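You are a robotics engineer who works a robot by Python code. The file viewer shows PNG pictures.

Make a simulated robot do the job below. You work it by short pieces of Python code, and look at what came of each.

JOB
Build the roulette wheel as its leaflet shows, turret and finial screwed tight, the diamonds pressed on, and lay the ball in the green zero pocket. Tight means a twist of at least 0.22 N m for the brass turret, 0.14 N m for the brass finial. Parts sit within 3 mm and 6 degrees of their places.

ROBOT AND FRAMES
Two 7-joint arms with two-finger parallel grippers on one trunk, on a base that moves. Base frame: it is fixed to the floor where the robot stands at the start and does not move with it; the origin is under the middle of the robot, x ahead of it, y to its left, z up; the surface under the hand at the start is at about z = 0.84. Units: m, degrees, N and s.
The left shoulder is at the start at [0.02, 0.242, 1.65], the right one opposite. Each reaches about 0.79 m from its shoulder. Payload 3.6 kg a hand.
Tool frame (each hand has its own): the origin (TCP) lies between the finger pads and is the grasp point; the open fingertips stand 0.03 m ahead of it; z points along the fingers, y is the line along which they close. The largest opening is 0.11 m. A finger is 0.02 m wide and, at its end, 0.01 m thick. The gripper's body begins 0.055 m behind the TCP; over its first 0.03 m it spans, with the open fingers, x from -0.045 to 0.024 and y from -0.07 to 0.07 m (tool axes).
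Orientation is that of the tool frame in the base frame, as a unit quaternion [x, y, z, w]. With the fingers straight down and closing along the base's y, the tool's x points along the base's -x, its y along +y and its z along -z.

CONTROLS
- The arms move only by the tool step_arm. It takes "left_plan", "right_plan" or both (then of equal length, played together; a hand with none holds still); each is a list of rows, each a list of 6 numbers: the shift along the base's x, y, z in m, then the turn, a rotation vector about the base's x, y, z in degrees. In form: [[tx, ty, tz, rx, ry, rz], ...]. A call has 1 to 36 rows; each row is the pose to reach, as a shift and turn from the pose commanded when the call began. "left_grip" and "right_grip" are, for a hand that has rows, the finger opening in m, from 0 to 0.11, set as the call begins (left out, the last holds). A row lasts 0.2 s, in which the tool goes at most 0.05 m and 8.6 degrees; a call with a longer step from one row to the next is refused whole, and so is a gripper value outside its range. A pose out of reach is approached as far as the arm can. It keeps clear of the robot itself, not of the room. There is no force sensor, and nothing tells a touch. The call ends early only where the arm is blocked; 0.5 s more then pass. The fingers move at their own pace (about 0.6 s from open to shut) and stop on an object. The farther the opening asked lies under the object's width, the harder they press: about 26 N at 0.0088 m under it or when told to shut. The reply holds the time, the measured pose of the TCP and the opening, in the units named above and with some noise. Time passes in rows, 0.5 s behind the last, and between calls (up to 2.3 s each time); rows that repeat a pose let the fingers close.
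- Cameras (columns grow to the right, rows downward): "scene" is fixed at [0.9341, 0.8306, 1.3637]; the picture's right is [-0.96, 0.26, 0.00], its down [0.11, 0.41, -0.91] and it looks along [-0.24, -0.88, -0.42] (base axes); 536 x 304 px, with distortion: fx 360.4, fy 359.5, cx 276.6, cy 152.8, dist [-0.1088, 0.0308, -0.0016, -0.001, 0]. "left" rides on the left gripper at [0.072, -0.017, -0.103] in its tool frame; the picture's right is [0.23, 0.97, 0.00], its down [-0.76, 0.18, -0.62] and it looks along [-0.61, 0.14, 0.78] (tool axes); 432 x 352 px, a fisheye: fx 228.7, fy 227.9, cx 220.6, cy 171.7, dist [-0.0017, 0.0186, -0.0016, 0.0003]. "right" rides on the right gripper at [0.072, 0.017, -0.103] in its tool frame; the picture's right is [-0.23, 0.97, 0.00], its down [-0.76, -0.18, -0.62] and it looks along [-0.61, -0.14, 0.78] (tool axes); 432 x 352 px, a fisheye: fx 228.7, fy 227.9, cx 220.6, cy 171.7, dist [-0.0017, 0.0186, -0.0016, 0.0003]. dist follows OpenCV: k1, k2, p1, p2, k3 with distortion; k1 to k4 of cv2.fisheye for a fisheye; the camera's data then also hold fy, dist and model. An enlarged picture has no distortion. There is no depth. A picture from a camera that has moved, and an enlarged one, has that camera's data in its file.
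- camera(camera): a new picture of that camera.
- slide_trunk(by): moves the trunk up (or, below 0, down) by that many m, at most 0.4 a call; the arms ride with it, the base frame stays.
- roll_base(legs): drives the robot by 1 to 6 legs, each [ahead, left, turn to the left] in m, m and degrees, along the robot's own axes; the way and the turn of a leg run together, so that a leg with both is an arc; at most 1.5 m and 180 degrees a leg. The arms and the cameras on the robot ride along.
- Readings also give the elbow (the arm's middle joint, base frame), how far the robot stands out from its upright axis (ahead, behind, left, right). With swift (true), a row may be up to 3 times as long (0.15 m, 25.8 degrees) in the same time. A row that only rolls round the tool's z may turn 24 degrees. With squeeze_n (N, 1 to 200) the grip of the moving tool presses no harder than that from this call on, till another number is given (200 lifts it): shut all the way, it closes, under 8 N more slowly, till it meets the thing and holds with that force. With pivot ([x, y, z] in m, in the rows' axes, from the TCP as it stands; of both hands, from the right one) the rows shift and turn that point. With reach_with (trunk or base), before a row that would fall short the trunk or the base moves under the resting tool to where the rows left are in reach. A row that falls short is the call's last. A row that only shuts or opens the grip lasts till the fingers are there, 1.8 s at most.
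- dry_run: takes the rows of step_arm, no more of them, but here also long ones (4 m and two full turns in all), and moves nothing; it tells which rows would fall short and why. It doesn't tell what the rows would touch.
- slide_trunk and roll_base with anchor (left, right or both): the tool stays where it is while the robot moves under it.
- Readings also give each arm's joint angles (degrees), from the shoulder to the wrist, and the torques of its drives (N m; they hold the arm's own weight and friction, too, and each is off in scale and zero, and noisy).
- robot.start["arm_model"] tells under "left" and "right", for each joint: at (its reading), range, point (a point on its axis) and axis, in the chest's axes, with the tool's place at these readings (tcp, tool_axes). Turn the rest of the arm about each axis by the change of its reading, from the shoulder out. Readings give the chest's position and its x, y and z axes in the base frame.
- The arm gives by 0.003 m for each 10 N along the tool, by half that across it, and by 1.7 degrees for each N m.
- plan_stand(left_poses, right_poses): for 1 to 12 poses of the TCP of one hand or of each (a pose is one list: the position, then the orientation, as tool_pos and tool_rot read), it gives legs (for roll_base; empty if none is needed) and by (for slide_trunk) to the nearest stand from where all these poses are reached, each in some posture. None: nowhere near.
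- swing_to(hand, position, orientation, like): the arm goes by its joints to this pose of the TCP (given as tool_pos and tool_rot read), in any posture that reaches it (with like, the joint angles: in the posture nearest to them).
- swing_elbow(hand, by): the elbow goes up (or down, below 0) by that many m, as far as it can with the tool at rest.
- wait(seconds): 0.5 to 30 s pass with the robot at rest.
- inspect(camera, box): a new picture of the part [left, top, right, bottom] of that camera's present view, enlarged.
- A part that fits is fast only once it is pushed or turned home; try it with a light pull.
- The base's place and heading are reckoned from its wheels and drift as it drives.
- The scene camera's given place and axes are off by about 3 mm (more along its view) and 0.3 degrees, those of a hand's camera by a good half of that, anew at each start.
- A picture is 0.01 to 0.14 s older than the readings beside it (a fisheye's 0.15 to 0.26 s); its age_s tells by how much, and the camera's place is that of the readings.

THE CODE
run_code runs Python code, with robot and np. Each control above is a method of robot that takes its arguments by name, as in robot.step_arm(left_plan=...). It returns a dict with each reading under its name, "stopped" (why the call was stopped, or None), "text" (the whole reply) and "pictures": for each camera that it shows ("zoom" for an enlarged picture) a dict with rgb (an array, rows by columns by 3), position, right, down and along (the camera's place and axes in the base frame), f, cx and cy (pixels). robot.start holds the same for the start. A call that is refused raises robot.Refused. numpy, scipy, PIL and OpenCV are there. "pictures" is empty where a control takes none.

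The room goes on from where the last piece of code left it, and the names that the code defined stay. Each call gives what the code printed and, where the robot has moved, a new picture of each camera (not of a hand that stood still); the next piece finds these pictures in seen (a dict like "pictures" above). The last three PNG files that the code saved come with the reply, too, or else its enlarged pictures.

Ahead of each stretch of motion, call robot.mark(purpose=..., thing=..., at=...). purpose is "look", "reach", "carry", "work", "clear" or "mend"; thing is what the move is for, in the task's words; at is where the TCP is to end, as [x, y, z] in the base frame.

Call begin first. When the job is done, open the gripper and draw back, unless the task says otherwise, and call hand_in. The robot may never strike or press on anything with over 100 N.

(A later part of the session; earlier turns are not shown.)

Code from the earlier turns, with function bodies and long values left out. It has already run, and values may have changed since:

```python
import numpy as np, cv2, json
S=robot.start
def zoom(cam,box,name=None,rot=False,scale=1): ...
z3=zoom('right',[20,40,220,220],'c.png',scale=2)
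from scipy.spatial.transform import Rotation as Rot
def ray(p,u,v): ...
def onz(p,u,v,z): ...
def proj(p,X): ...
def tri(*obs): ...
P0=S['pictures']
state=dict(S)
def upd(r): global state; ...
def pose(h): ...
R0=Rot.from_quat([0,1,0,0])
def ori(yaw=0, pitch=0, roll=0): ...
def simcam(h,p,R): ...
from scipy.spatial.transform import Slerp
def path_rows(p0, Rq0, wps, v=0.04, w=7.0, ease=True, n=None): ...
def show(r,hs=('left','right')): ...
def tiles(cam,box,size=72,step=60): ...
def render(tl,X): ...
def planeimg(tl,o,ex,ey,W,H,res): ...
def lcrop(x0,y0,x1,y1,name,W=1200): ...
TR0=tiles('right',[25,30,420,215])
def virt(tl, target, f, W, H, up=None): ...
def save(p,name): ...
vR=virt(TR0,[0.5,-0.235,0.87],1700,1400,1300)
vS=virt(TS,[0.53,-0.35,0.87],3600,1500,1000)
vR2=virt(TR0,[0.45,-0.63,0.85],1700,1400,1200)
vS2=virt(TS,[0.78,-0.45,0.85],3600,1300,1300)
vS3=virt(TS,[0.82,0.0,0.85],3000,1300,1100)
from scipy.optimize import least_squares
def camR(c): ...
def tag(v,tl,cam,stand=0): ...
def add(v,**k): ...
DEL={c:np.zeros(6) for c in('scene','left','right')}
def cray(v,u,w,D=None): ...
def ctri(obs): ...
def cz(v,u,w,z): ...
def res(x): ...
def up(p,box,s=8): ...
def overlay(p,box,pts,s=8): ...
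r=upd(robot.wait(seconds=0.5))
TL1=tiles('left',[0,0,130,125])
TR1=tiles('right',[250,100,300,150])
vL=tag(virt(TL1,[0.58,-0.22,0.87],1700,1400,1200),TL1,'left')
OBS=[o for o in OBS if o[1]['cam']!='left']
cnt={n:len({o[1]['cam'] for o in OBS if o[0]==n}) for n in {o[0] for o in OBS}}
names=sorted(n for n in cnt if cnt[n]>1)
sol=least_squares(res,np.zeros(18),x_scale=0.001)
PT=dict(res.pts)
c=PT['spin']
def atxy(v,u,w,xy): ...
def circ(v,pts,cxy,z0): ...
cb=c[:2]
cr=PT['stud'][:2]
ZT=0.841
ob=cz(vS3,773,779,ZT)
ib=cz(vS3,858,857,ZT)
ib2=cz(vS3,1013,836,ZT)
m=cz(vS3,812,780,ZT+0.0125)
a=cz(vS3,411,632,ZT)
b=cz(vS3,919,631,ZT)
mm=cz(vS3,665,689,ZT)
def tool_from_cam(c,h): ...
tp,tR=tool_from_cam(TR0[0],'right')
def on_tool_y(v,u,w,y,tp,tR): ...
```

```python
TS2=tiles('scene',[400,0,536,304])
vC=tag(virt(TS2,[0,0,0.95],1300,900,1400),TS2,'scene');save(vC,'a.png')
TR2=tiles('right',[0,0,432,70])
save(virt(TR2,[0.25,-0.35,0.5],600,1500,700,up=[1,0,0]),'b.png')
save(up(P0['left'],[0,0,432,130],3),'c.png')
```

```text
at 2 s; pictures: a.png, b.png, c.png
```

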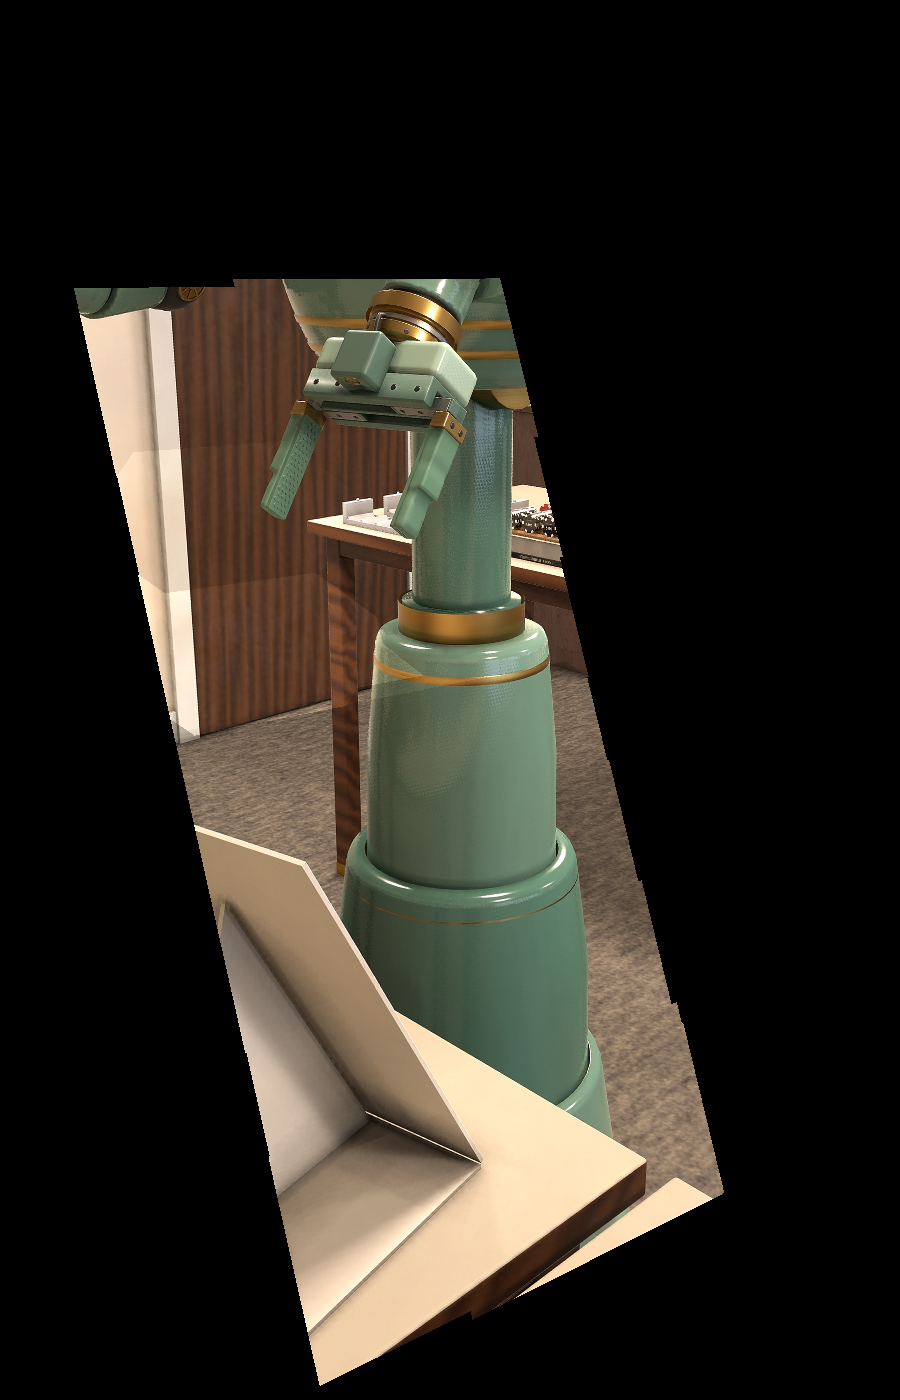

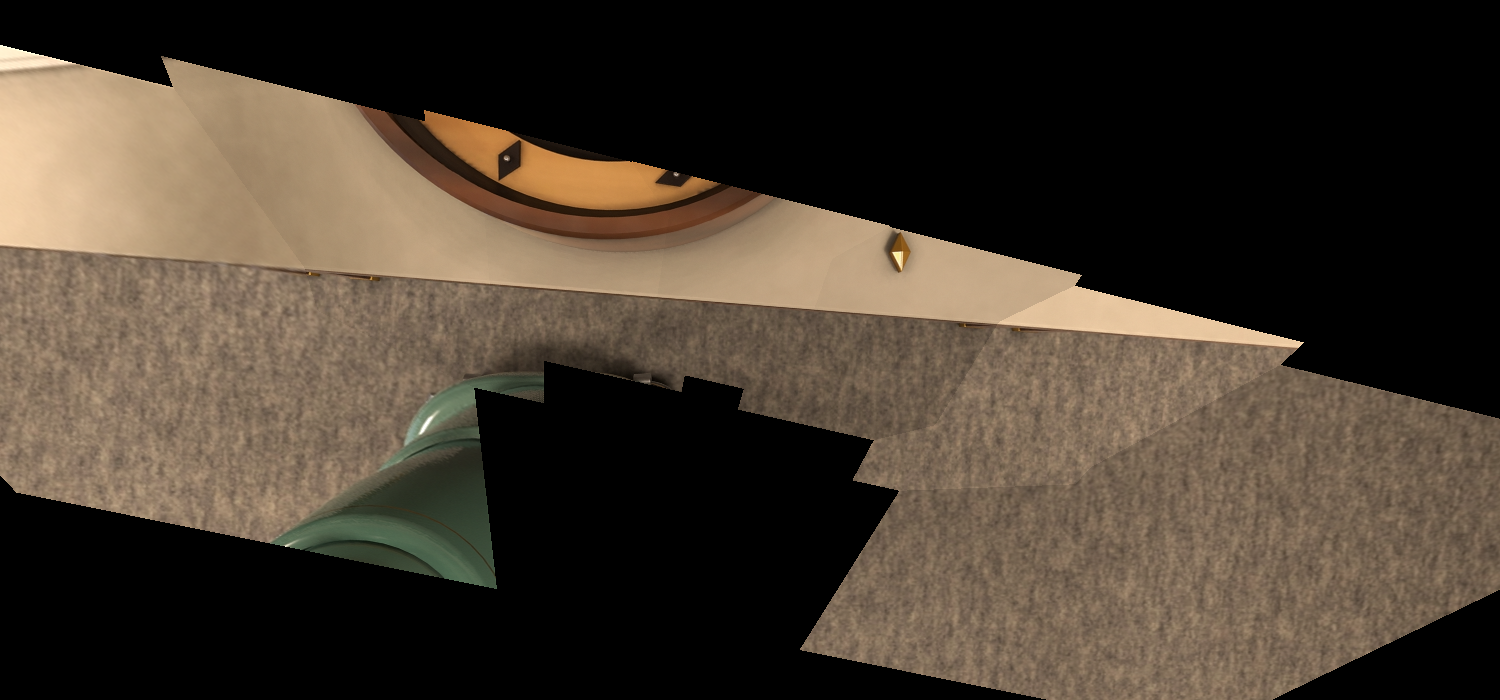

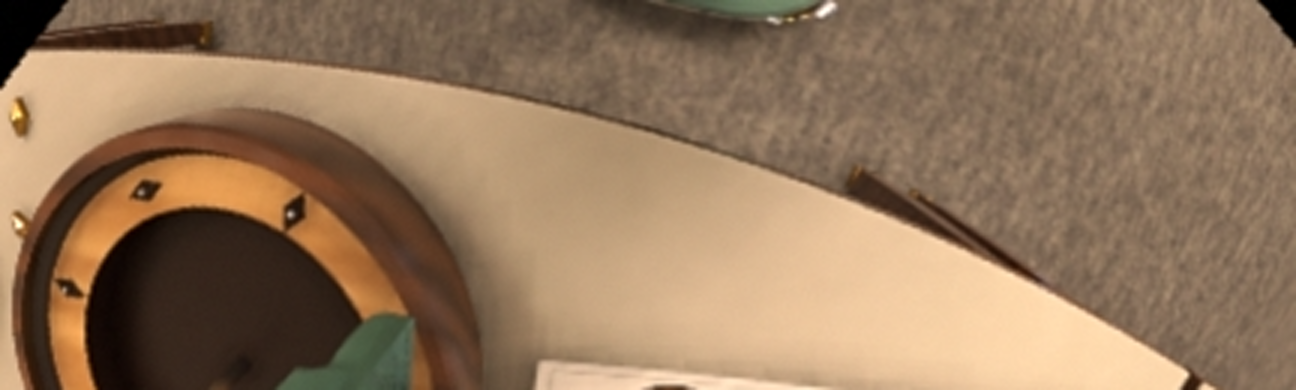

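```python
AM=S['arm_model']
def _rot(ax,a):
    K=np.array([[0,-ax[2],ax[1]],[ax[2],0,-ax[0]],[-ax[1],ax[0],0]]);return np.eye(3)+np.sin(a)*K+(1-np.cos(a))*K@K
AMX={h:dict(at=np.array(m['at']),rg=np.array(m['range']),pt=np.array(m['point']),ax=np.array([np.array(a)/np.linalg.norm(a) for a in m['axis']]),tcp=np.array(m['tcp']),T=np.array(m['tool_axes']).T) for h,m in AM.items()}
def fk(h,q):
    m=AMX[h];R=np.eye(3);t=np.zeros(3);P=[];A=[]
    for i in range(7):
        P.append(R@m['pt'][i]+t);A.append(R@m['ax'][i])
        Ri=_rot(m['ax'][i],np.radians(q[i]-m['at'][i]));t=R@(m['pt'][i]-Ri@m['pt'][i])+t;R=R@Ri
    return R@m['tcp']+t,R@m['T'],np.array(P),np.array(A)
def ik(h,p,Rm,q0,it=80,qn=None):
    m=AMX[h];q=np.array(q0,float)
    for k in range(it):
        t,R,P,A=fk(h,q);e=np.r_[p-t,0.3*Rot.from_matrix(Rm@R.T).as_rotvec()]
        if np.linalg.norm(e)<2e-4:break
        J=np.r_[np.cross(A,t-P).T,0.3*A.T]
        dq=np.degrees(J.T@np.linalg.solve(J@J.T+1e-4*np.eye(6),e))
        dq*=min(1,15/np.abs(dq).max());q=np.clip(q+dq,m['rg'][:,0]+2,m['rg'][:,1]-2)
    return q,np.linalg.norm(e),P
def tochest(stand,p,R):
    x,y,hd,dz=stand;Rc=Rot.from_euler('z',hd,degrees=True)
    return Rc.inv().apply(np.array(p)-[x,y,1.6485+dz]),(Rc.inv()*R).as_matrix()
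def fromchest(stand,P):
    x,y,hd,dz=stand;return Rot.from_euler('z',hd,degrees=True).apply(P)+[x,y,1.6485+dz]
print(fk('left',state['left_joint angles'])[0]+[0,0,1.6485],state['left_tool_pos'])
PARTS={}
PARTS['washer']=cz(vS2,975,607,ZT+0.012)
PARTS['cone']=cz(vS2,593,316,ZT+0.032)
PARTS['ball']=atxy(vS2,894,384,cz(vS2,893,413,ZT+0.004)[:2])
for n,(u,w) in dict(d1=(331,643),d2=(694,628),d3=(318,965),d4=(489,1003),d5=(1008,345)).items(): PARTS[n]=cz(vS2,u,w,ZT+0.006)
z3['Rc']=camR(z3);z3['cam']='right'
for n,(u,w) in dict(d6=(680,305),d7=(714,436),d8=(734,514)).items(): PARTS[n]=cz(z3,u/2,w/2,ZT+0.007)
def segfit(a,b,n,R=0.1185):
    # a,b: outer end corners, b counter-clockwise from a -> centre, mid direction
    a=a[:2];b=b[:2];m=(a+b)/2;ch=b-a;L=np.linalg.norm(ch);out=np.array([ch[1],-ch[0]])/L
    return m-out*R*np.cos(np.radians(n*360/37/2-0.6)),np.degrees(np.arctan2(out[1],out[0])),L
H=ZT+0.016
SEG={}
SEG[4]=segfit(cz(vS3,1021,705,H),cz(vS3,773,735,H),4)
SEG[9]=segfit(cz(vS3,411,593,H),cz(vS3,920,592,H),9)
SEG[7]=segfit(cz(vS3,325,414,H),cz(vS3,696,410,H),7)
SEG[6]=segfit(cz(vS2,421,472,H),cz(vS2,446,557,H),6)
SEG[8]=segfit(PT['s8b'],PT['s8a'],8)
SEG[3]=segfit(cz(vS2,975,450,H),cz(vS2,890,479,H),3)
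for n,(c_,a,L) in SEG.items(): print(n,c_,round(a,1),round(L,4),c_+0.087*np.array([np.cos(np.radians(a)),np.sin(np.radians(a))]))
for n,p in PARTS.items(): print(n,p)
for u,w in [(900,540),(878,705),(628,767),(530,716),(526,502),(640,443)]:
    d=cz(vR2,u,w,ZT+0.007)[:2]-cr;print('rib',np.degrees(np.arctan2(d[1],d[0])).round(1),np.hypot(*d).round(4))
print('edge',cz(vC,646,1160,ZT),cz(vS,934,121,ZT),'wall',cz(vS2,275,313,ZT),cz(vS2,186,765,ZT))
for (u1,u2,w) in [(412,512,560),(370,556,760),(345,586,920),(285,530,300)]:
    o,d1=cray(vC,u1,w);o,d2=cray(vC,u2,w)
    f=lambda d:abs(np.cross(d[:2]/np.linalg.norm(d[:2]),-o[:2]))
    print(f(d1).round(3),f(d2).round(3),atxy(vC,u1,w,[0,0])[2].round(3))
```

```text
[0.3094 0.1714 1.219 ] [0.3109, 0.171, 1.2185]
4 [0.764  0.2269] -86.2 0.0758 [0.7698 0.1401]
9 [ 0.8184 -0.0499] 82.2 0.1609 [0.8302 0.0363]
7 [ 0.8561 -0.1867] 83.1 0.1297 [ 0.8665 -0.1003]
6 [ 0.7641 -0.6026] 2.3 0.1077 [ 0.851  -0.5991]
8 [ 0.4411 -0.7465] -94.8 0.146 [ 0.4338 -0.8332]
3 [ 0.5785 -0.5417] -52.6 0.0552 [ 0.6313 -0.6109]
washer [ 0.6618 -0.4715  0.853 ]
cone [ 0.7779 -0.8246  0.873 ]
ball [ 0.646  -0.7426  0.8591]
d1 [ 0.9149 -0.4811  0.847 ]
d2 [ 0.7726 -0.4786  0.847 ]
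d3 [ 0.9277 -0.2032  0.847 ]
d4 [ 0.8756 -0.1703  0.847 ]
d5 [ 0.5727 -0.8349  0.847 ]
d6 [ 0.3337 -0.4421  0.848 ]
d7 [ 0.4212 -0.4532  0.848 ]
d8 [ 0.4854 -0.4616  0.848 ]
rib -133.5 0.0741
rib 168.3 0.0753
rib 100.7 0.0758
rib 71.9 0.076
rib -5.6 0.0748
rib -44.7 0.0746
edge [0.3601 0.4706 0.841 ] [ 0.2554 -0.9012  0.841 ] wall [ 0.9288 -0.9594  0.841 ] [ 0.9708 -0.3826  0.841 ]
0.048 0.05 1.089
0.094 0.097 0.881
0.125 0.133 0.7
0.161 0.063 1.333
at 2 s; pictures: none, as the robot has not moved
```

```python
def chk(h,stand,items,q0=None,verbose=True):
    q=np.array(q0 if q0 is not None else state[h+'_joint angles'],float)
    t,Rm,_,_=fk(h,q);cur=(t,Rot.from_matrix(Rm))
    for nm,p,R in items:
        pc,Rc=tochest(stand,p,R);Rc=Rot.from_matrix(Rc);sl=Slerp([0,1],Rot.concatenate([cur[1],Rc]));emax=0
        for s in np.linspace(0,1,13)[1:]:
            q,e,P=ik(h,cur[0]+(pc-cur[0])*s,sl(s).as_matrix(),q);emax=max(emax,e)
        cur=(pc,Rc)
        if verbose: print('%-10s err %.4f/%.4f'%(nm,e,emax),q.round(0),'elbow',fromchest(stand,P[3]).round(3),'SW %.3f'%np.linalg.norm(P[5]-P[1]))
    return q
CB=PT['spin'][:2].copy()
def ring(a,r=0.087,c=None):
    c=CB if c is None else c
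    return np.array(c)+r*np.array([np.cos(np.radians(a)),np.sin(np.radians(a))])
A0=(0.11,-0.32,20,-0.36)
chk('right',A0,[('start',[0.549,-0.504,1.05],ori(20)),('washer',[0.662,-0.4715,0.873],ori(20)),('bowl',[*CB,0.945],ori(40)),('bowl',[*CB,0.884],ori(40)),('rotor',[0.452,-0.634,0.89],ori(20)),('bowl',[*CB,0.97],ori(20)),
 ('seg8',[0.434,-0.833,0.878],ori(-95)),('pl8',[*ring(32),0.96],ori(32)),('seg3',[0.631,-0.611,0.878],ori(-52)),('pl3',[*ring(86),0.905],ori(86))])
print('other table leg',cz(vC,343,872,0.0),cz(vC,308,522,0.84))
```

```text
start      err 0.0000/0.0000 [  29.   54.  -24.  122.  130. -151.  106.] elbow [ 0.405 -0.731  1.133] SW 0.343
washer     err 0.0000/0.0001 [  27.   18.   -7.   76.   64. -126.   47.] elbow [ 0.392 -0.572  1.035] SW 0.509
bowl       err 0.0002/0.0014 [  21.  -20.  -14.   93.   58. -162.   66.] elbow [ 0.294 -0.39   1.027] SW 0.456
bowl       err 0.0001/0.0002 [  21.   -8.  -25.   86.   55. -138.   60.] elbow [ 0.319 -0.44   1.012] SW 0.480
rotor      err 0.0000/0.0000 [ -18.   13.   29.  124.   81. -148.   44.] elbow [ 0.176 -0.64   0.994] SW 0.332
bowl       err 0.0001/0.0002 [  36.    5.  -42.   95.  102. -162.  121.] elbow [ 0.403 -0.479  1.049] SW 0.448
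seg8       err 0.0001/0.0002 [ -34.   32.   47.  100.   84. -115.  122.] elbow [ 0.155 -0.757  1.069] SW 0.429
pl8        err 0.0000/0.0002 [  47.   -3.  -38.   67.   77. -135.   77.] elbow [ 0.427 -0.423  1.094] SW 0.533
seg3       err 0.0000/0.0000 [  12.   35.    0.   86.   77. -123.  112.] elbow [ 0.351 -0.681  1.046] SW 0.480
pl3        err 0.0000/0.0000 [  43.   -6.  -50.   66.   71. -123.   25.] elbow [ 0.401 -0.412  1.075] SW 0.535
other table leg [-0.9579 -1.2229  0.    ] [-0.904  -1.2379  0.84  ]
at 2 s; pictures: none, as the robot has not moved
```

```python
def base(): return np.array(state['robot x, y, heading'],float)
def leg_to(x,y,hd):
    b=base();th=np.radians(hd-b[2]);d=Rot.from_euler('z',-b[2],degrees=True).apply([x-b[0],y-b[1],0])[:2]
    if abs(th)<1e-4: v=d
    else:
        s,c_=np.sin(th)/th,(1-np.cos(th))/th;v=np.linalg.solve([[s,-c_],[c_,s]],d)
    return [float(v[0]),float(v[1]),float(hd-b[2])]
lg=leg_to(0.11,-0.32,20);print(lg)
robot.mark(purpose='reach',thing='washer',at=[0.549,-0.504,1.19])
r=upd(robot.roll_base(legs=[lg]));show(r);print(base(),state['stands out'],state['chest position'])
r=upd(robot.wait(seconds=0.5))
```

```text
[0.05530685698598704, -0.3363441772945337, 20.0]
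t=5.2 stopped=None
 left p=[ 0.3456 -0.048   1.2196] yaw=24.7 pitch=35.0 roll=-0.2 w=0.1101 j=[-10.5, 25.4, -37.3, 122.9, 13.0, -90.0, 77.5]
 right p=[ 0.5481 -0.4998  1.1915] yaw=19.6 pitch=-0.0 roll=-0.1 w=0.1102 j=[2.8, 23.5, -7.3, 99.6, 66.4, -122.5, 53.0]
[ 0.1125 -0.3164 19.4   ] [0.408, 0.285, 0.434, 0.427] [0.1102, -0.3123, 1.6494]
at 6 s; pictures: scene, right, left
```

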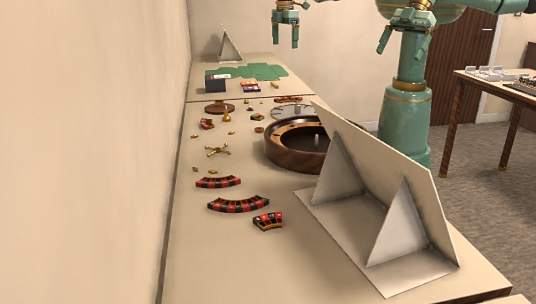

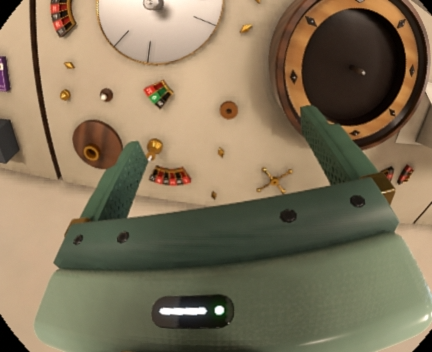

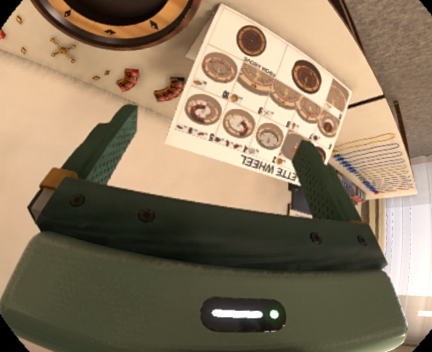

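```python
TR3=tiles('right',[45,0,432,205]);TL3=tiles('left',[165,70,290,180])
print(len(TR3),len(TL3))
vx=virt(TL3,[0.58,0.08,1.03],2200,1100,800);save(vx,'a.png')
def ccam(t,cam):
    # tile with the mounting correction applied
    Rc=camR(t);dl=DEL[cam];Rn=Rc@Rot.from_rotvec(dl[3:]).as_matrix();c=dict(t)
    c['position']=t['position']+Rc@dl[:3];c['right'],c['down'],c['along']=Rn.T;return c
v3a=tag(virt(TR3,[0.513,-0.235,0.88],1600,1300,1300),TR3,'right');save(v3a,'b.png')
v3b=tag(virt(TR3,[0.66,-0.65,0.85],1500,1600,1500),TR3,'right');save(v3b,'c.png')
```

```text
28 4
at 6 s; pictures: a.png, b.png, c.png
```

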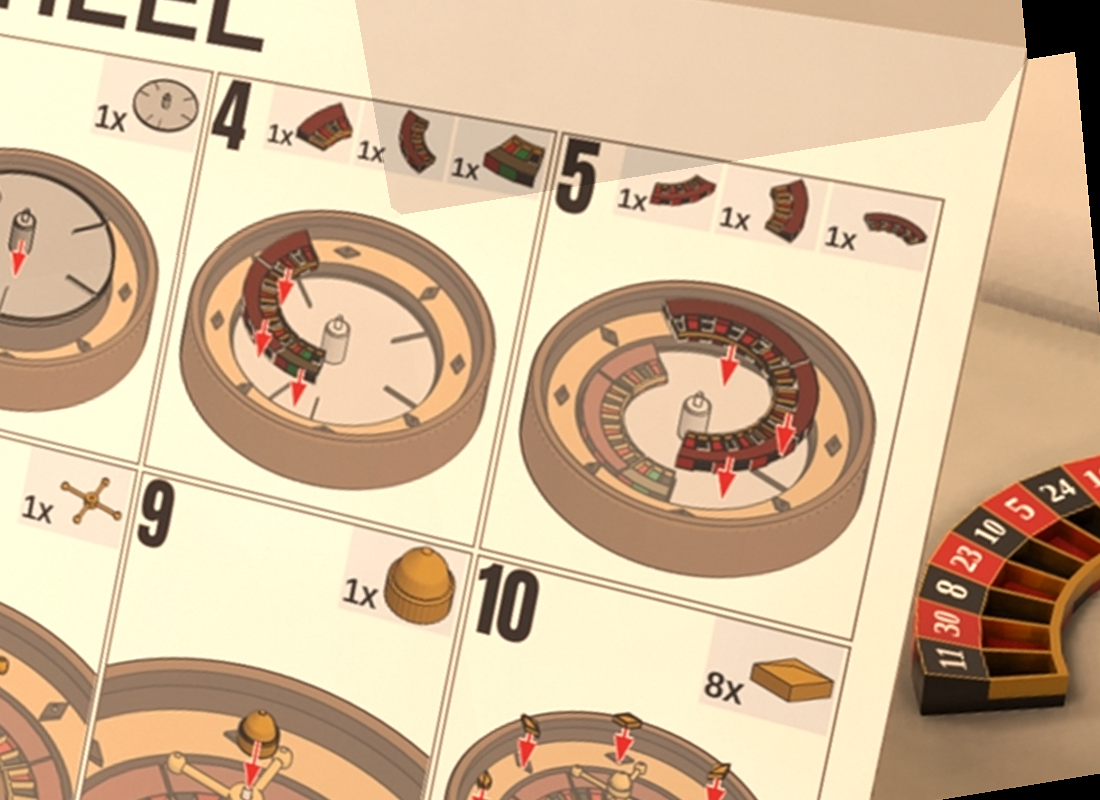

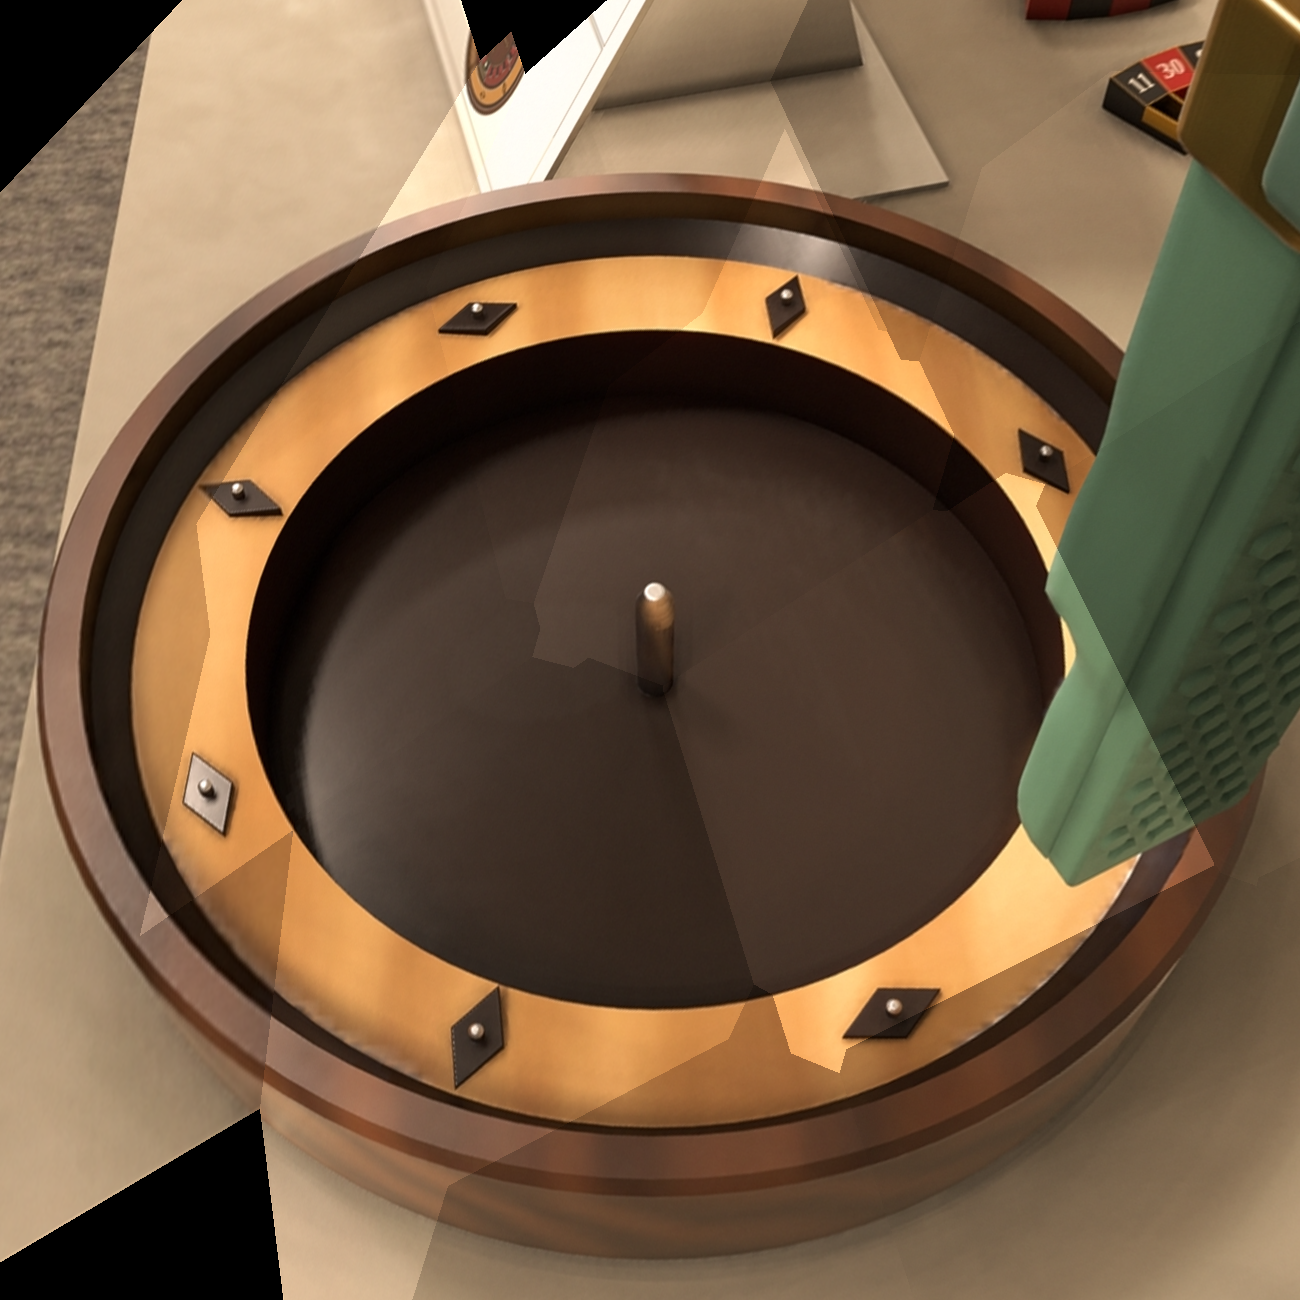

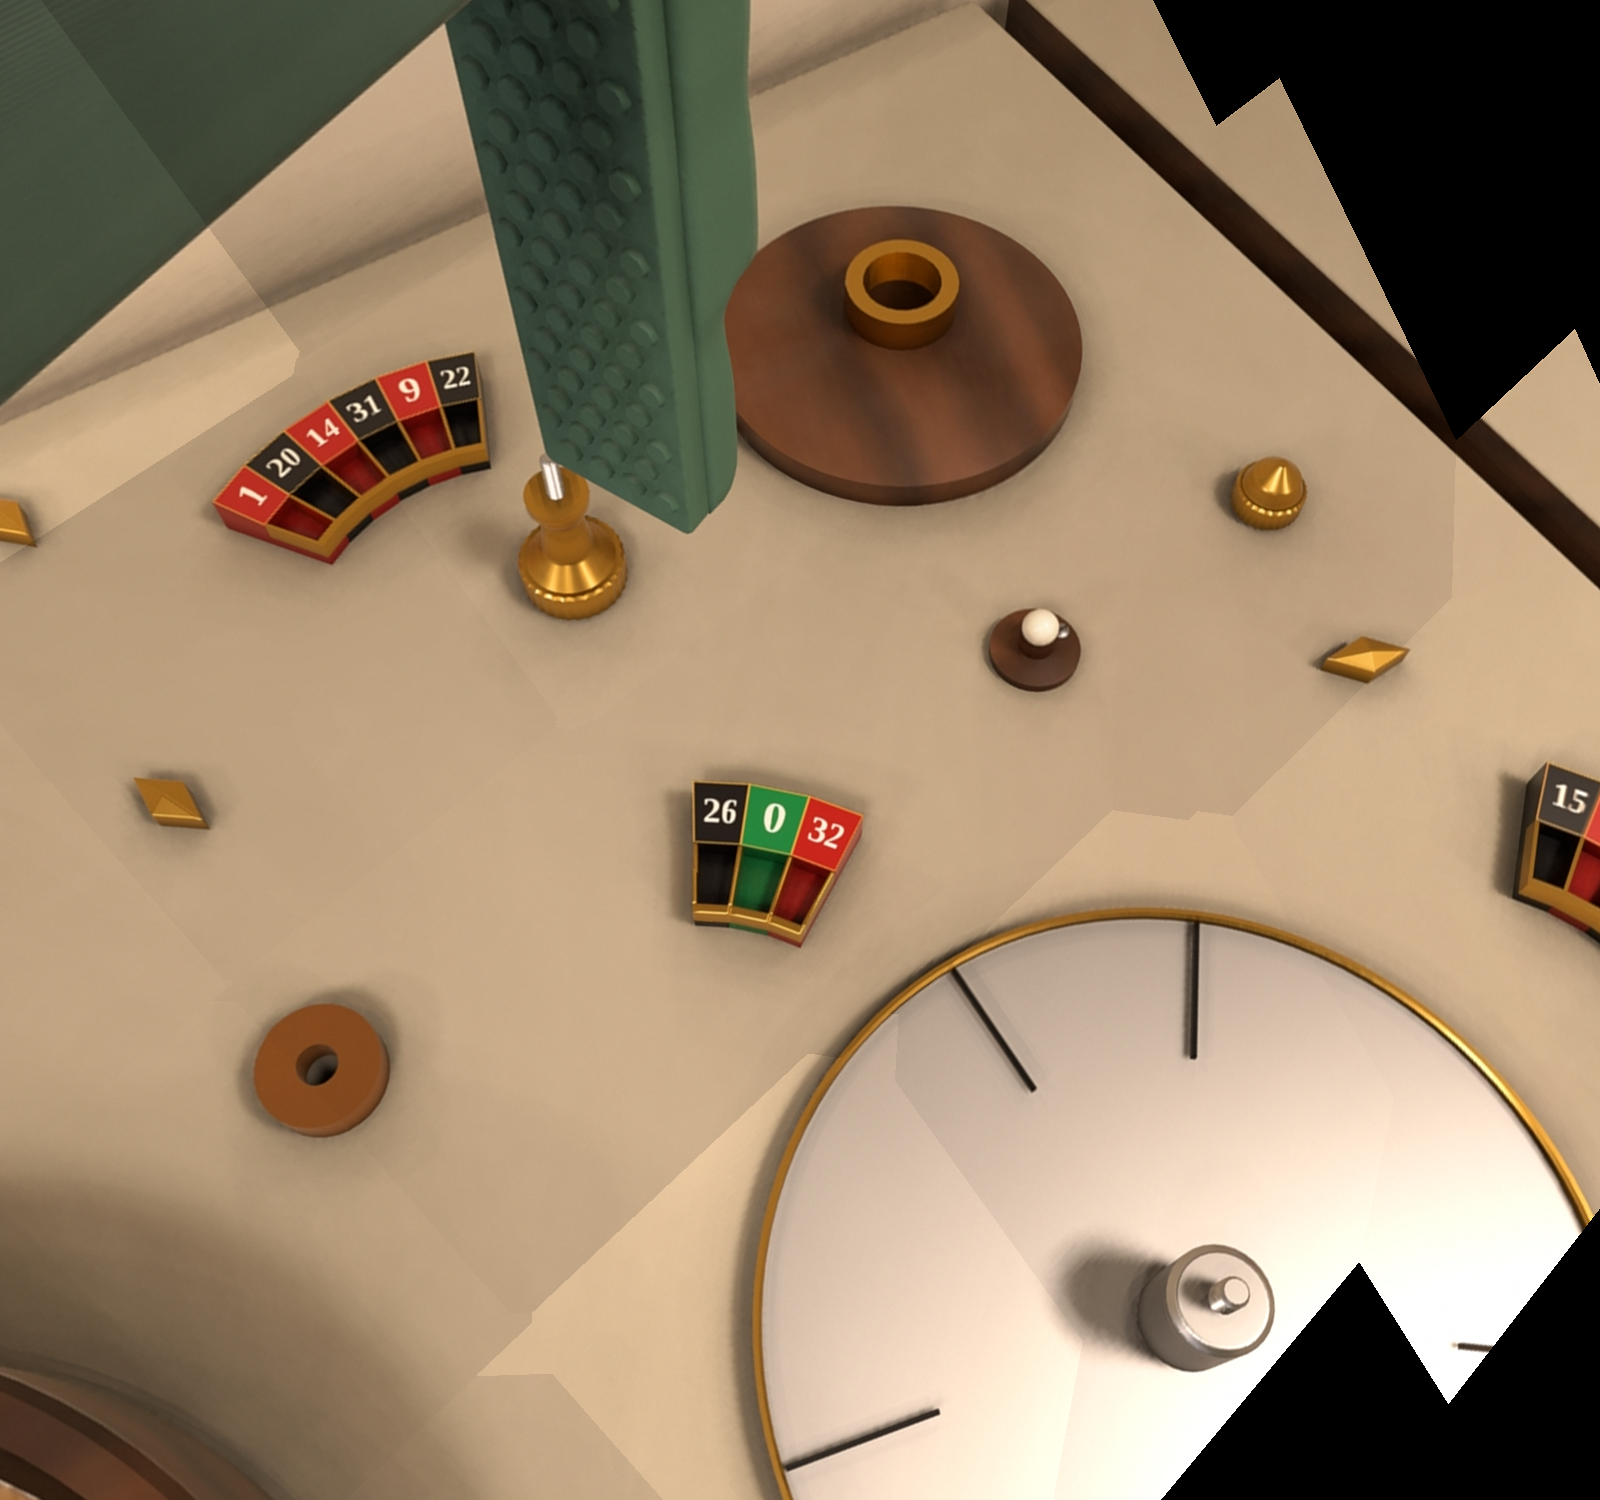

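```python
STAND=1
TST={0:np.zeros(3),1:np.zeros(3)}   # reported frame -> world: rotation about PIV, then shift
PIV=np.array([0.513,-0.235,0])
def st_R(T): return _rot([0,0,1],T[2])
def toW(p,s=None,TS_=None):
    T=(TS_ or TST)[STAND if s is None else s];return st_R(T)@(np.array(p,float)-PIV)+PIV+[T[0],T[1],0]
def toB(p):
    T=TST[STAND];return st_R(T).T@(np.array(p,float)-PIV-[T[0],T[1],0])+PIV
VN={}  # per-shot pose noise
def skey(v): return (v['cam'],)+tuple(np.round(v['position'],4))
def campose(v,D=None,TS_=None,VN_=None):
    D=D or DEL;TS_=TS_ or TST;VN_=VN if VN_ is None else VN_
    dl=D[v['cam']]+VN_.get(skey(v),0);Rc=v['Rc']
    o=v['position']+Rc@dl[:3];M=Rc@Rot.from_rotvec(dl[3:]).as_matrix()@Rc.T
    if v['cam']!='scene':
        o=toW(o,v['stand'],TS_);M=st_R(TS_[v['stand']])@M
    return o,M
def cray(v,u,w):
    o,M=campose(v);return o,M@ray(v,u,w)[1]
def cproj(v,X):
    o,M=campose(v);X=np.atleast_2d(X);return proj(v,(X-o)@M+v['position'])
v3a['stand']=v3b['stand']=1;z3['stand']=0
add(v3a,p108=(477,308),p63=(787,295),p18=(1045,452),p288=(894,1006),p243=(477,1030),p198=(206,786),p153=(238,489),spin=(654,591))
add(vL,p63=(470,675))
add(v3b,stud=(1231,1291),s3a=(694,783),s3b=(862,816),s8a=(1548,764),wash=(317,1064),ball=(1040,627),cone=(902,281),s6a=(214,505),s6b=(475,353))
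add(vS2,s3b=(975,450),wash=(975,607),ball=(894,384),cone=(593,316),s6a=(446,557),s6b=(421,472))
add(vL,s6a=(769,195),s6b=(891,138))
OBS=[o for o in OBS if not(o[0]=='stud' and o[1] is not v3b)]
add(vS,stud=(742,191));add(vR2,stud=(699,489))
EXTRA=[]
def BA(sig_view=(0.0003,0.03),verbose=True,fixD=False):
    global PT,VN
    cnt={}
    for n,v,u,w in OBS: cnt.setdefault(n,set()).add(skey(v))
    nm=sorted(n for n in cnt if len(cnt[n])>1)
    ob=[(nm.index(n),v,ray(v,u,w)[1]) for n,v,u,w in OBS if n in nm]
    shots={}
    for i,v,d in ob: shots.setdefault(skey(v),v)
    hs=[k for k in shots if k[0]!='scene'];sts=sorted({v['stand'] for v in shots.values()}-{0})
    idx=np.array([o[0] for o in ob]);keys=list(shots);si=np.array([keys.index(skey(o[1])) for o in ob]);Dr=np.array([o[2] for o in ob])
    pins=[i for i,n in enumerate(nm) if n[0]=='p' and n[1:].isdigit()];pa=np.radians([int(nm[i][1:]) for i in pins])
    def unpack(x):
        D={c:x[6*i:6*i+6] for i,c in enumerate(('scene','left','right'))};k=18
        T=dict(TST);T.update({s:x[k+3*i:k+3*i+3] for i,s in enumerate(sts)});k+=3*len(sts)
        return D,T,{h:x[k+6*i:k+6*i+6] for i,h in enumerate(hs)}
    def f(x):
        D,T,V=unpack(x);cp=[campose(shots[k],D,T,V) for k in keys]
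        O=np.array([c[0] for c in cp])[si];d=np.einsum('nij,nj->ni',np.array([c[1] for c in cp])[si],Dr)
        M=np.eye(3)-d[:,:,None]*d[:,None,:];wt=np.ones(len(ob))
        for it in range(2):
            A=np.zeros((len(nm),3,3));b=np.zeros((len(nm),3));np.add.at(A,idx,M*wt[:,None,None]**2);np.add.at(b,idx,np.einsum('nij,nj->ni',M,O)*wt[:,None]**2)
            X=np.linalg.solve(A,b[...,None])[...,0];dist=np.linalg.norm(X[idx]-O,axis=1)
            wt=1/(0.00012+dist*np.where([keys[s][0]=='scene' for s in si],0.0003,0.0005))
        e=np.einsum('nij,nj->ni',M,X[idx]-O);f.X=X;f.e=np.linalg.norm(e,axis=1)
        out=[(e*wt[:,None]).ravel()]
        for c,s,a in(('scene',0.003,0.3),('left',0.0017,0.17),('right',0.0017,0.17)): out+=[D[c][:3]/s,D[c][3:]/np.radians(a)]
        for s in sts: out+=[T[s]/[0.03,0.03,0.03]]
        for h in hs: out+=[V[h][:3]/sig_view[0],V[h][3:]/np.radians(sig_view[1])]
        Pz=X[pins];zc=Pz[:,0]+1j*Pz[:,1];B=np.c_[np.ones(len(pins)),np.exp(1j*pa)];co=np.linalg.lstsq(B,zc,rcond=None)[0];rr=zc-B@co;f.co=co
        out+=[rr.real/0.0001,rr.imag/0.0001,(Pz[:,2]-Pz[:,2].mean())/0.0001]
        if 'spin' in nm: out+=[(X[nm.index('spin'),:2]-[co[0].real,co[0].imag])/0.0002]
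        for g in EXTRA: out+=[g(D,T,V,dict(zip(nm,X)))]
        return np.concatenate(out)
    x0=np.concatenate([DEL[c] for c in('scene','left','right')]+[TST[s] for s in sts]+[VN.get(h,np.zeros(6)) for h in hs])
    s=least_squares(f,x0,x_scale=0.001,loss='soft_l1',f_scale=2.0,max_nfev=30);f(s.x)
    D,T,V=unpack(s.x);DEL.update(D);TST.update(T);VN=V;PT.update(dict(zip(nm,f.X)))
    PT['C']=np.array([f.co[0].real,f.co[0].imag,f.X[pins,2].mean()]);PT['Rpin']=abs(f.co[1]);PT['Apin']=np.degrees(np.angle(f.co[1]))
    if verbose:
        print('cost %.1f n=%d'%(s.cost,len(ob)),'C',PT['C'],'Rpin %.4f Apin %.2f'%(PT['Rpin'],PT['Apin']))
        for c in D: print(c,D[c][:3]*1000,np.degrees(D[c][3:]))
        for k in sts: print('stand',k,T[k][:2]*1000,np.degrees(T[k][2]).round(3))
        for h in hs[-4:]: print(h[0],np.array(h[1:]),V[h][:3]*1000,np.degrees(V[h][3:]))
        print('worst',[(nm[idx[i]],keys[si[i]][0],round(f.e[i]*1000,2)) for i in np.argsort(-f.e)[:5]])
BA()
for n in('spin','stud','wash','ball','cone','s3a','s3b','s8a','s6a','s6b'): print(n,PT[n])
for h,t in(('right',TR3[0]),('left',TL3[0])):
    a,b=tool_from_cam(t,h);p,R=pose(h);print(h,(a-p)*1000,np.degrees((b*R.inv()).as_rotvec()))
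save(virt(TR3,PT['ball']+[0,0,0],7000,600,600),'a.png')
save(virt(TR3,[0.633,-0.613,0.853],6000,1000,1000,up=[np.cos(-0.92),np.sin(-0.92),0]),'b.png')
```

```text
cost 34.6 n=67 C [ 0.5136 -0.2342  0.8959] Rpin 0.1419 Apin 0.27
scene [-2.6251 -2.0566  0.5576] [-0.1754 -0.4569  0.2074]
left [ 0.3735 -0.1832  0.5014] [-0.0904  0.0342  0.0892]
right [-0.035  -0.8579 -0.5059] [-0.0147  0.1414 -0.0613]
stand 1 [-0.1959 -5.0464] 0.185
right [ 0.2775 -0.3051  1.2947] [-0.0007 -0.1324  0.1165] [-0.0025 -0.0021 -0.0068]
left [0.193  0.1436 1.2626] [ 0.0116 -0.0057  0.0155] [-0.0027  0.0011  0.0027]
right [ 0.4746 -0.5085  1.2948] [-0.0004  0.1049 -0.1331] [0.002  0.0062 0.0049]
worst [('s6a', 'left', np.float64(2.91)), ('s6a', 'scene', np.float64(2.06)), ('spin', 'scene', np.float64(0.95)), ('s8a', 'scene', np.float64(0.88)), ('s3a', 'scene', np.float64(0.74))]
spin [ 0.5134 -0.2342  0.9039]
stud [ 0.4526 -0.6325  0.8989]
wash [ 0.6619 -0.4731  0.8522]
ball [ 0.6456 -0.7457  0.8578]
cone [ 0.7809 -0.7919  0.8824]
s3a [ 0.6695 -0.617   0.8555]
s3b [ 0.6265 -0.6531  0.8559]
s8a [ 0.506  -0.8441  0.8564]
s6a [ 0.8658 -0.543   0.8553]
s6b [ 0.8701 -0.6558  0.8558]
right [ 0.789  -0.3167  0.4452] [ 0.0672 -0.1429 -0.0155]
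left [-1.6371  0.077  -0.6849] [ 0.1009 -0.0722  0.0465]
at 6 s; pictures: a.png, b.png
```

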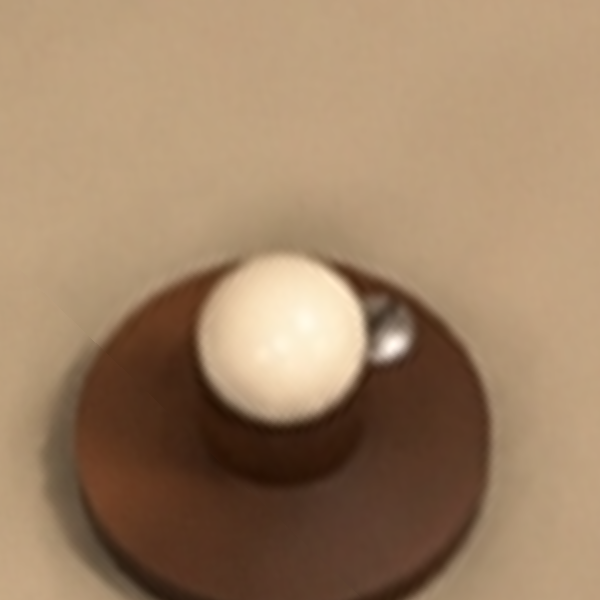

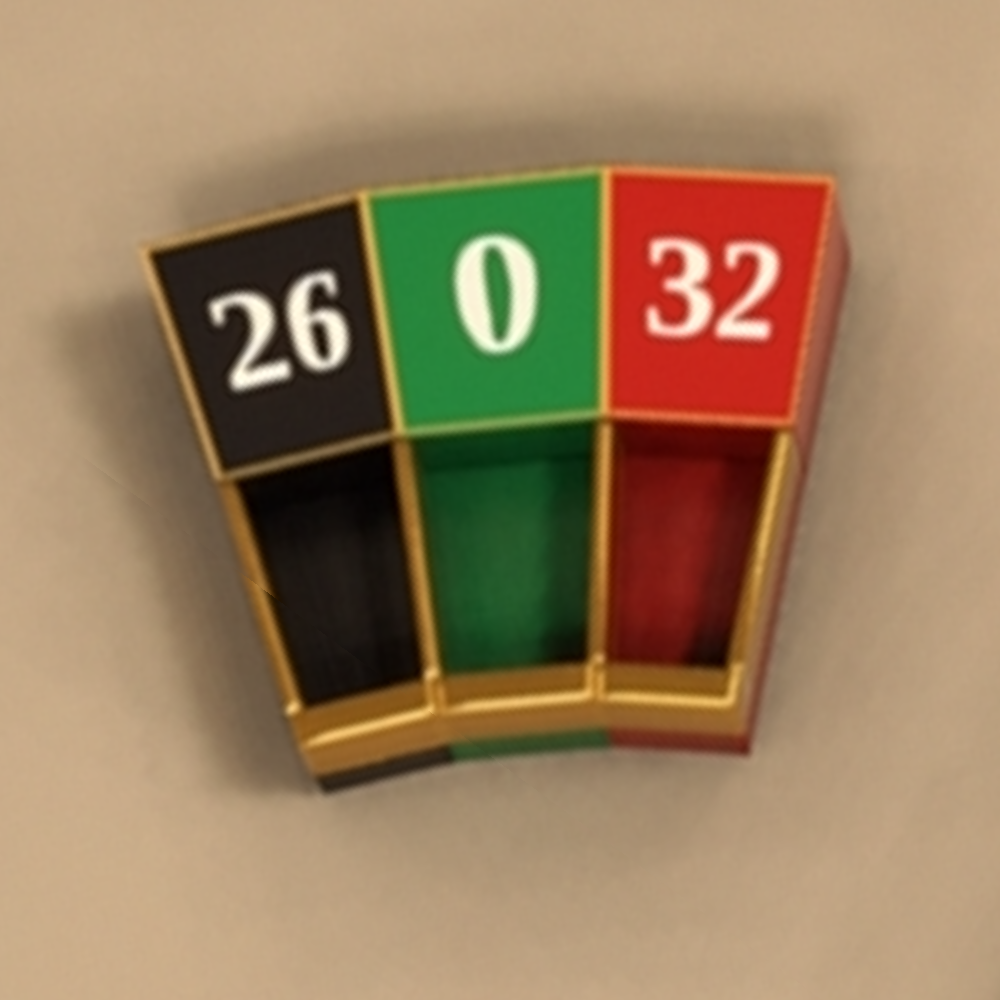

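```python
OBS=[o for o in OBS if not(o[0]=='s6a' and o[1]['cam']=='left')]
HE={'left':np.zeros(3),'right':np.zeros(3)}   # TCP correction in tool axes, from the fingers
def tpose_c(c,h,s=None):
    s=STAND if s is None else s
    p,R=tool_from_cam(c,h);p=p+R.apply(HE[h])
    return toW(p,s),Rot.from_matrix(st_R(TST[s]))*R
def tpose(h):
    return tpose_c(robot.camera(camera=h)['pictures'][h],h)
def eul(R):
    e=(R*R0.inv()).as_euler('ZYX',degrees=True);return np.array([e[0],-e[1],e[2]]).round(2)
def rep(r=None,hs=('right',)):
    print('t=%.1f'%state['t'],'STOPPED: %s'%r['stopped'] if r and r.get('stopped') else '')
    for h in hs:
        p,R=tpose(h);print(' ',h,p,eul(R),'w=%.4f'%state[h+'_gripper_width'],'j',np.round(state[h+'_joint angles']).astype(int).tolist(),'elb',toW(state[h+'_elbow']).round(3),'tq',state[h+'_joint torques'])
def mkrows(h,wps,v=0.04,w=7.0,n=None,ease=True):
    p,R=tpose(h);Ri=Rot.from_matrix(st_R(TST[STAND]).T)
    return path_rows(toB(p),Ri*R,[(toB(a),Ri*b) for a,b in wps],v,w,ease,n)
def mark(purpose,thing,at): robot.mark(purpose=purpose,thing=thing,at=[round(float(x),4) for x in toB(at)])
def run(plans,grips={},dry=True,**kw):
    args={h+'_plan':r for h,r in plans.items()}
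    if dry:
        d=robot.dry_run(**args)['text']
        if 'every row is in reach' not in d: raise RuntimeError('dry run: '+d)
    args.update({h+'_grip':float(g) for h,g in grips.items() if g is not None});args.update(kw)
    r=upd(robot.step_arm(**args))
    if r.get('stopped'): print('STOPPED',r['stopped']);raise RuntimeError(r['text'])
    return r
def go(h,wps,grip=None,v=0.04,w=7.0,n=None,ease=True,dry=True,**kw):
    return run({h:mkrows(h,wps,v,w,n,ease)},{h:grip},dry,**kw)
def grip(h,g,**kw): return run({h:[[0,0,0,0,0,0]]},{h:g},False,**kw)
def settle(s=0.5): return upd(robot.wait(seconds=s))
BA(verbose=False)
mark('reach','washer',[0.548,-0.505,0.951])
r=upd(robot.slide_trunk(by=-0.24));settle();rep(r,('left','right'));print(state['chest position'],state['chest axes'],base())
```

```text
t=9.6 
  left [ 0.3461 -0.0555  0.9794] [24.74 35.17 -0.01] w=0.1101 j [-24, 1, -17, 124, 4, -79, 44] elb [-0.04  -0.121  1.117] tq [1.74, -1.29, -0.92, 6.64, -0.16, 0.28, 0.02]
  right [ 0.5494 -0.5055  0.952 ] [19.73 -0.02  0.08] w=0.1102 j [7, 39, -23, 101, 74, -110, 61] elb [ 0.33  -0.698  1.161] tq [7.83, 5.63, 4.5, 4.29, -0.11, -0.04, 0.07]
[0.1196, -0.3132, 1.4092] [[0.942, 0.3349, -0.0213], [-0.335, 0.9422, 0.0001], [0.0201, 0.007, 0.9998]] [ 0.1124 -0.3162 19.4   ]
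at 10 s; pictures: scene, right, left
```

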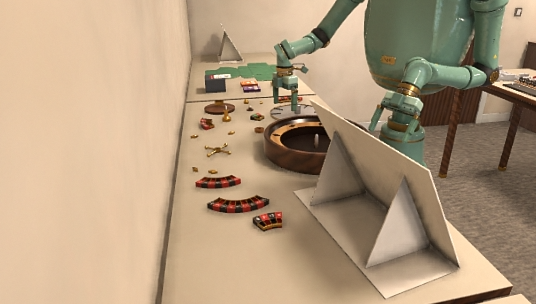

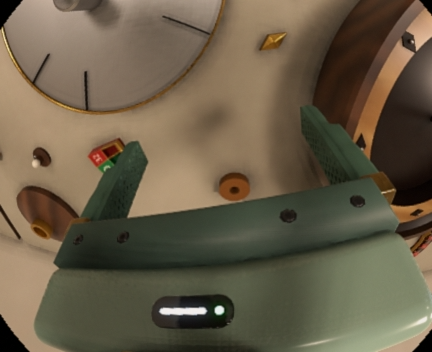

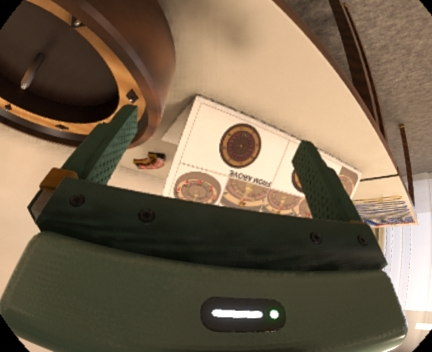

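```python
def ztile(cam,X,sz=72):
    c=robot.camera(camera=cam)['pictures'][cam];c['cam']=cam;c['Rc']=camR(c);c['stand']=STAND
    uv=cproj(c,X);lo=uv.min(0)-4;hi=uv.max(0)+4
    W,H=(536,304) if cam=='scene' else (432,352)
    lo=np.clip(lo,0,[W,H]);hi=np.clip(hi,0,[W,H]);return lo,hi
def shot(cam,X=None,box=None):
    # tiles covering the world points X
    if box is None:
        lo,hi=ztile(cam,X);m=(lo+hi)/2;half=np.maximum((hi-lo)/2,[36,36] if cam!='scene' else [44,25]);box=[*(m-half),*(m+half)]
    tl=tiles(cam,[int(round(b)) for b in box])
    # even out the exposure of the tiles against the whole picture
    full=robot.camera(camera=cam)['pictures'][cam];g=cv2.GaussianBlur(full['rgb'],(0,0),1.0)
    for t in tl:
        h,w=t['rgb'].shape[:2];gx,gy=np.meshgrid(np.arange(20,w-20,16),np.arange(20,h-20,16));gx=gx.ravel();gy=gy.ravel()
        D=((gx-t['cx'])/t['f'])[:,None]*t['right']+((gy-t['cy'])/t['f'])[:,None]*t['down']+t['along']
        uv=proj(full,t['position']+D).round().astype(int);ok=(uv[:,0]>=0)&(uv[:,0]<g.shape[1])&(uv[:,1]>=0)&(uv[:,1]<g.shape[0])
        a=g[uv[ok,1],uv[ok,0]].astype(float).sum(1);b=cv2.blur(t['rgb'],(9,9))[gy[ok],gx[ok]].astype(float).sum(1)
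        k=np.median((a+5)/(b+5));t['rgb']=np.clip(t['rgb']*k,0,255).astype(np.uint8)
    s=dict(tl=tl,cam=cam,stand=STAND,position=tl[0]['position'],Rc=camR(tl[0]))
    if cam!='scene': s['tool']=tpose_c(tl[0],cam)
    return s
def srender(s,X):
    o,M=campose(s);return render(s['tl'],(X-o)@M+s['position'])
def view(s,target,f=2000,W=1000,H=1000,up=None,gain=1.0):
    o,M=campose(s);v=virt(s['tl'],(np.array(target)-o)@M+s['position'],f,W,H,up)
    if gain!=1: v['rgb']=(255*(v['rgb']/255.)**(1/gain)).astype(np.uint8)
    v.update(cam=s['cam'],stand=s['stand'],Rc=s['Rc']);return v
def ortho(s,c,half,res=0.0001,yaw=0,R=None,gain=1.0):
    # top view about c; picture up = direction yaw
    ey=np.array([np.cos(np.radians(yaw)),np.sin(np.radians(yaw)),0]);ex=np.array([ey[1],-ey[0],0])
    if R is not None: ex,ey=R
    hx,hy=(half,half) if np.isscalar(half) else half
    W,H=int(2*hx/res),int(2*hy/res);gx,gy=np.meshgrid((np.arange(W)-W/2)*res,-(np.arange(H)-H/2)*res)
    im=srender(s,np.array(c)+gx[...,None]*ex+gy[...,None]*ey)
    if gain!=1: im=(255*(im/255.)**(1/gain)).astype(np.uint8)
    return dict(rgb=im,c=np.array(c,float),ex=ex,ey=ey,res=res,W=W,H=H,s=s)
def opt(o,u,v): return o['c']+(u-o['W']/2)*o['res']*o['ex']-(v-o['H']/2)*o['res']*o['ey']
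def oproj(o,X):
    X=np.atleast_2d(X);cp=campose(o['s'])[0];n=np.cross(o['ex'],o['ey']);d=X-cp;Y=cp+d*(((o['c']-cp)@n)/(d@n))[:,None]-o['c']
    return np.c_[Y@o['ex']/o['res']+o['W']/2,-Y@o['ey']/o['res']+o['H']/2]
def draw(o,lines=(),pts=(),col=(0,255,255),im=None,dot=False):
    im=o['rgb'].copy() if im is None else im;pj=(lambda X:oproj(o,X)) if 'res' in o else (lambda X:cproj(o,X))
    for L in lines:
        uv=pj(np.array(L))
        if dot:
            for u,v in uv: cv2.circle(im,(int(round(u*16)),int(round(v*16))),20,col,-1,cv2.LINE_AA,4)
        else: cv2.polylines(im,[np.round(uv*16).astype(np.int32)],False,col,1,cv2.LINE_AA,4)
    for X in pts:
        u,v=pj(np.array(X))[0];cv2.drawMarker(im,(int(round(u)),int(round(v))),col,cv2.MARKER_CROSS,11,1)
    return im
def circle(c,r,n=48,a0=0,a1=360,R=None):
    a=np.radians(np.linspace(a0,a1,n+1));P=np.c_[r*np.cos(a),r*np.sin(a),0*a]
    return np.array(c)+(P if R is None else R.apply(P))
def edgefit(s,c,r,arcs,span=0.0012,fixr=False,sign=0,step=3,R=None):
    # fit a level circle to the strongest edge near it; returns centre, radius, rms
    c=np.array(c,float)
    for it in range(3):
        a=np.radians(np.concatenate([np.arange(a0,a1,step) for a0,a1 in arcs]));t=np.arange(-span,span+1e-9,0.00004)
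        dirs=np.c_[np.cos(a),np.sin(a),0*a];tan=np.c_[-np.sin(a),np.cos(a),0*a]
        im=np.mean([srender(s,c+dirs[:,None,:]*(r+t)[None,:,None]+tan[:,None,:]*k).astype(np.float32) for k in(-0.0003,-0.00015,0,0.00015,0.0003)],0)
        from scipy.ndimage import gaussian_filter1d
        g=gaussian_filter1d(im,2.5,axis=1,order=1);m=np.linalg.norm(g,axis=2) if sign==0 else sign*g.sum(2)
        m[:,:4]=0;m[:,-4:]=0;k=m.argmax(1);d=t[k]
        A=np.c_[dirs[:,:2]] if fixr else np.c_[dirs[:,:2],np.ones(len(a))]
        sol=least_squares(lambda x:(A@x-d)/0.00008,np.zeros(A.shape[1]),loss='cauchy',x_scale=1e-4)
        c[:2]+=sol.x[:2];r+=0 if fixr else sol.x[2];e=np.abs(A@sol.x-d);span=max(0.0005,span*0.6)
    return c,r,round(float(np.median(e)*1000),3),round(float((e<0.0002).mean()),2)
def hcat(*ims):
    H=max(i.shape[0] for i in ims);return np.hstack([np.pad(i,((0,H-i.shape[0]),(0,4),(0,0))) for i in ims])
s1=shot('right',circle(PT['wash'],0.025))
print(edgefit(s1,PT['wash'],0.0065,[(0,360)]),edgefit(s1,PT['wash'],0.019,[(-70,90)],span=0.002))
o=ortho(s1,PT['wash'],0.028,0.00008)
save(draw(o,[circle(PT['wash'],0.019),circle(PT['wash'],0.0065)],dot=True),'a.png')
```

```text
(array([ 0.6624, -0.4744,  0.8521]), np.float64(0.0063393602717985225), 0.02, 1.0) (array([ 0.6624, -0.4744,  0.8521]), np.float64(0.018925064839885083), 0.037, 1.0)
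at 10 s; pictures: a.png
```

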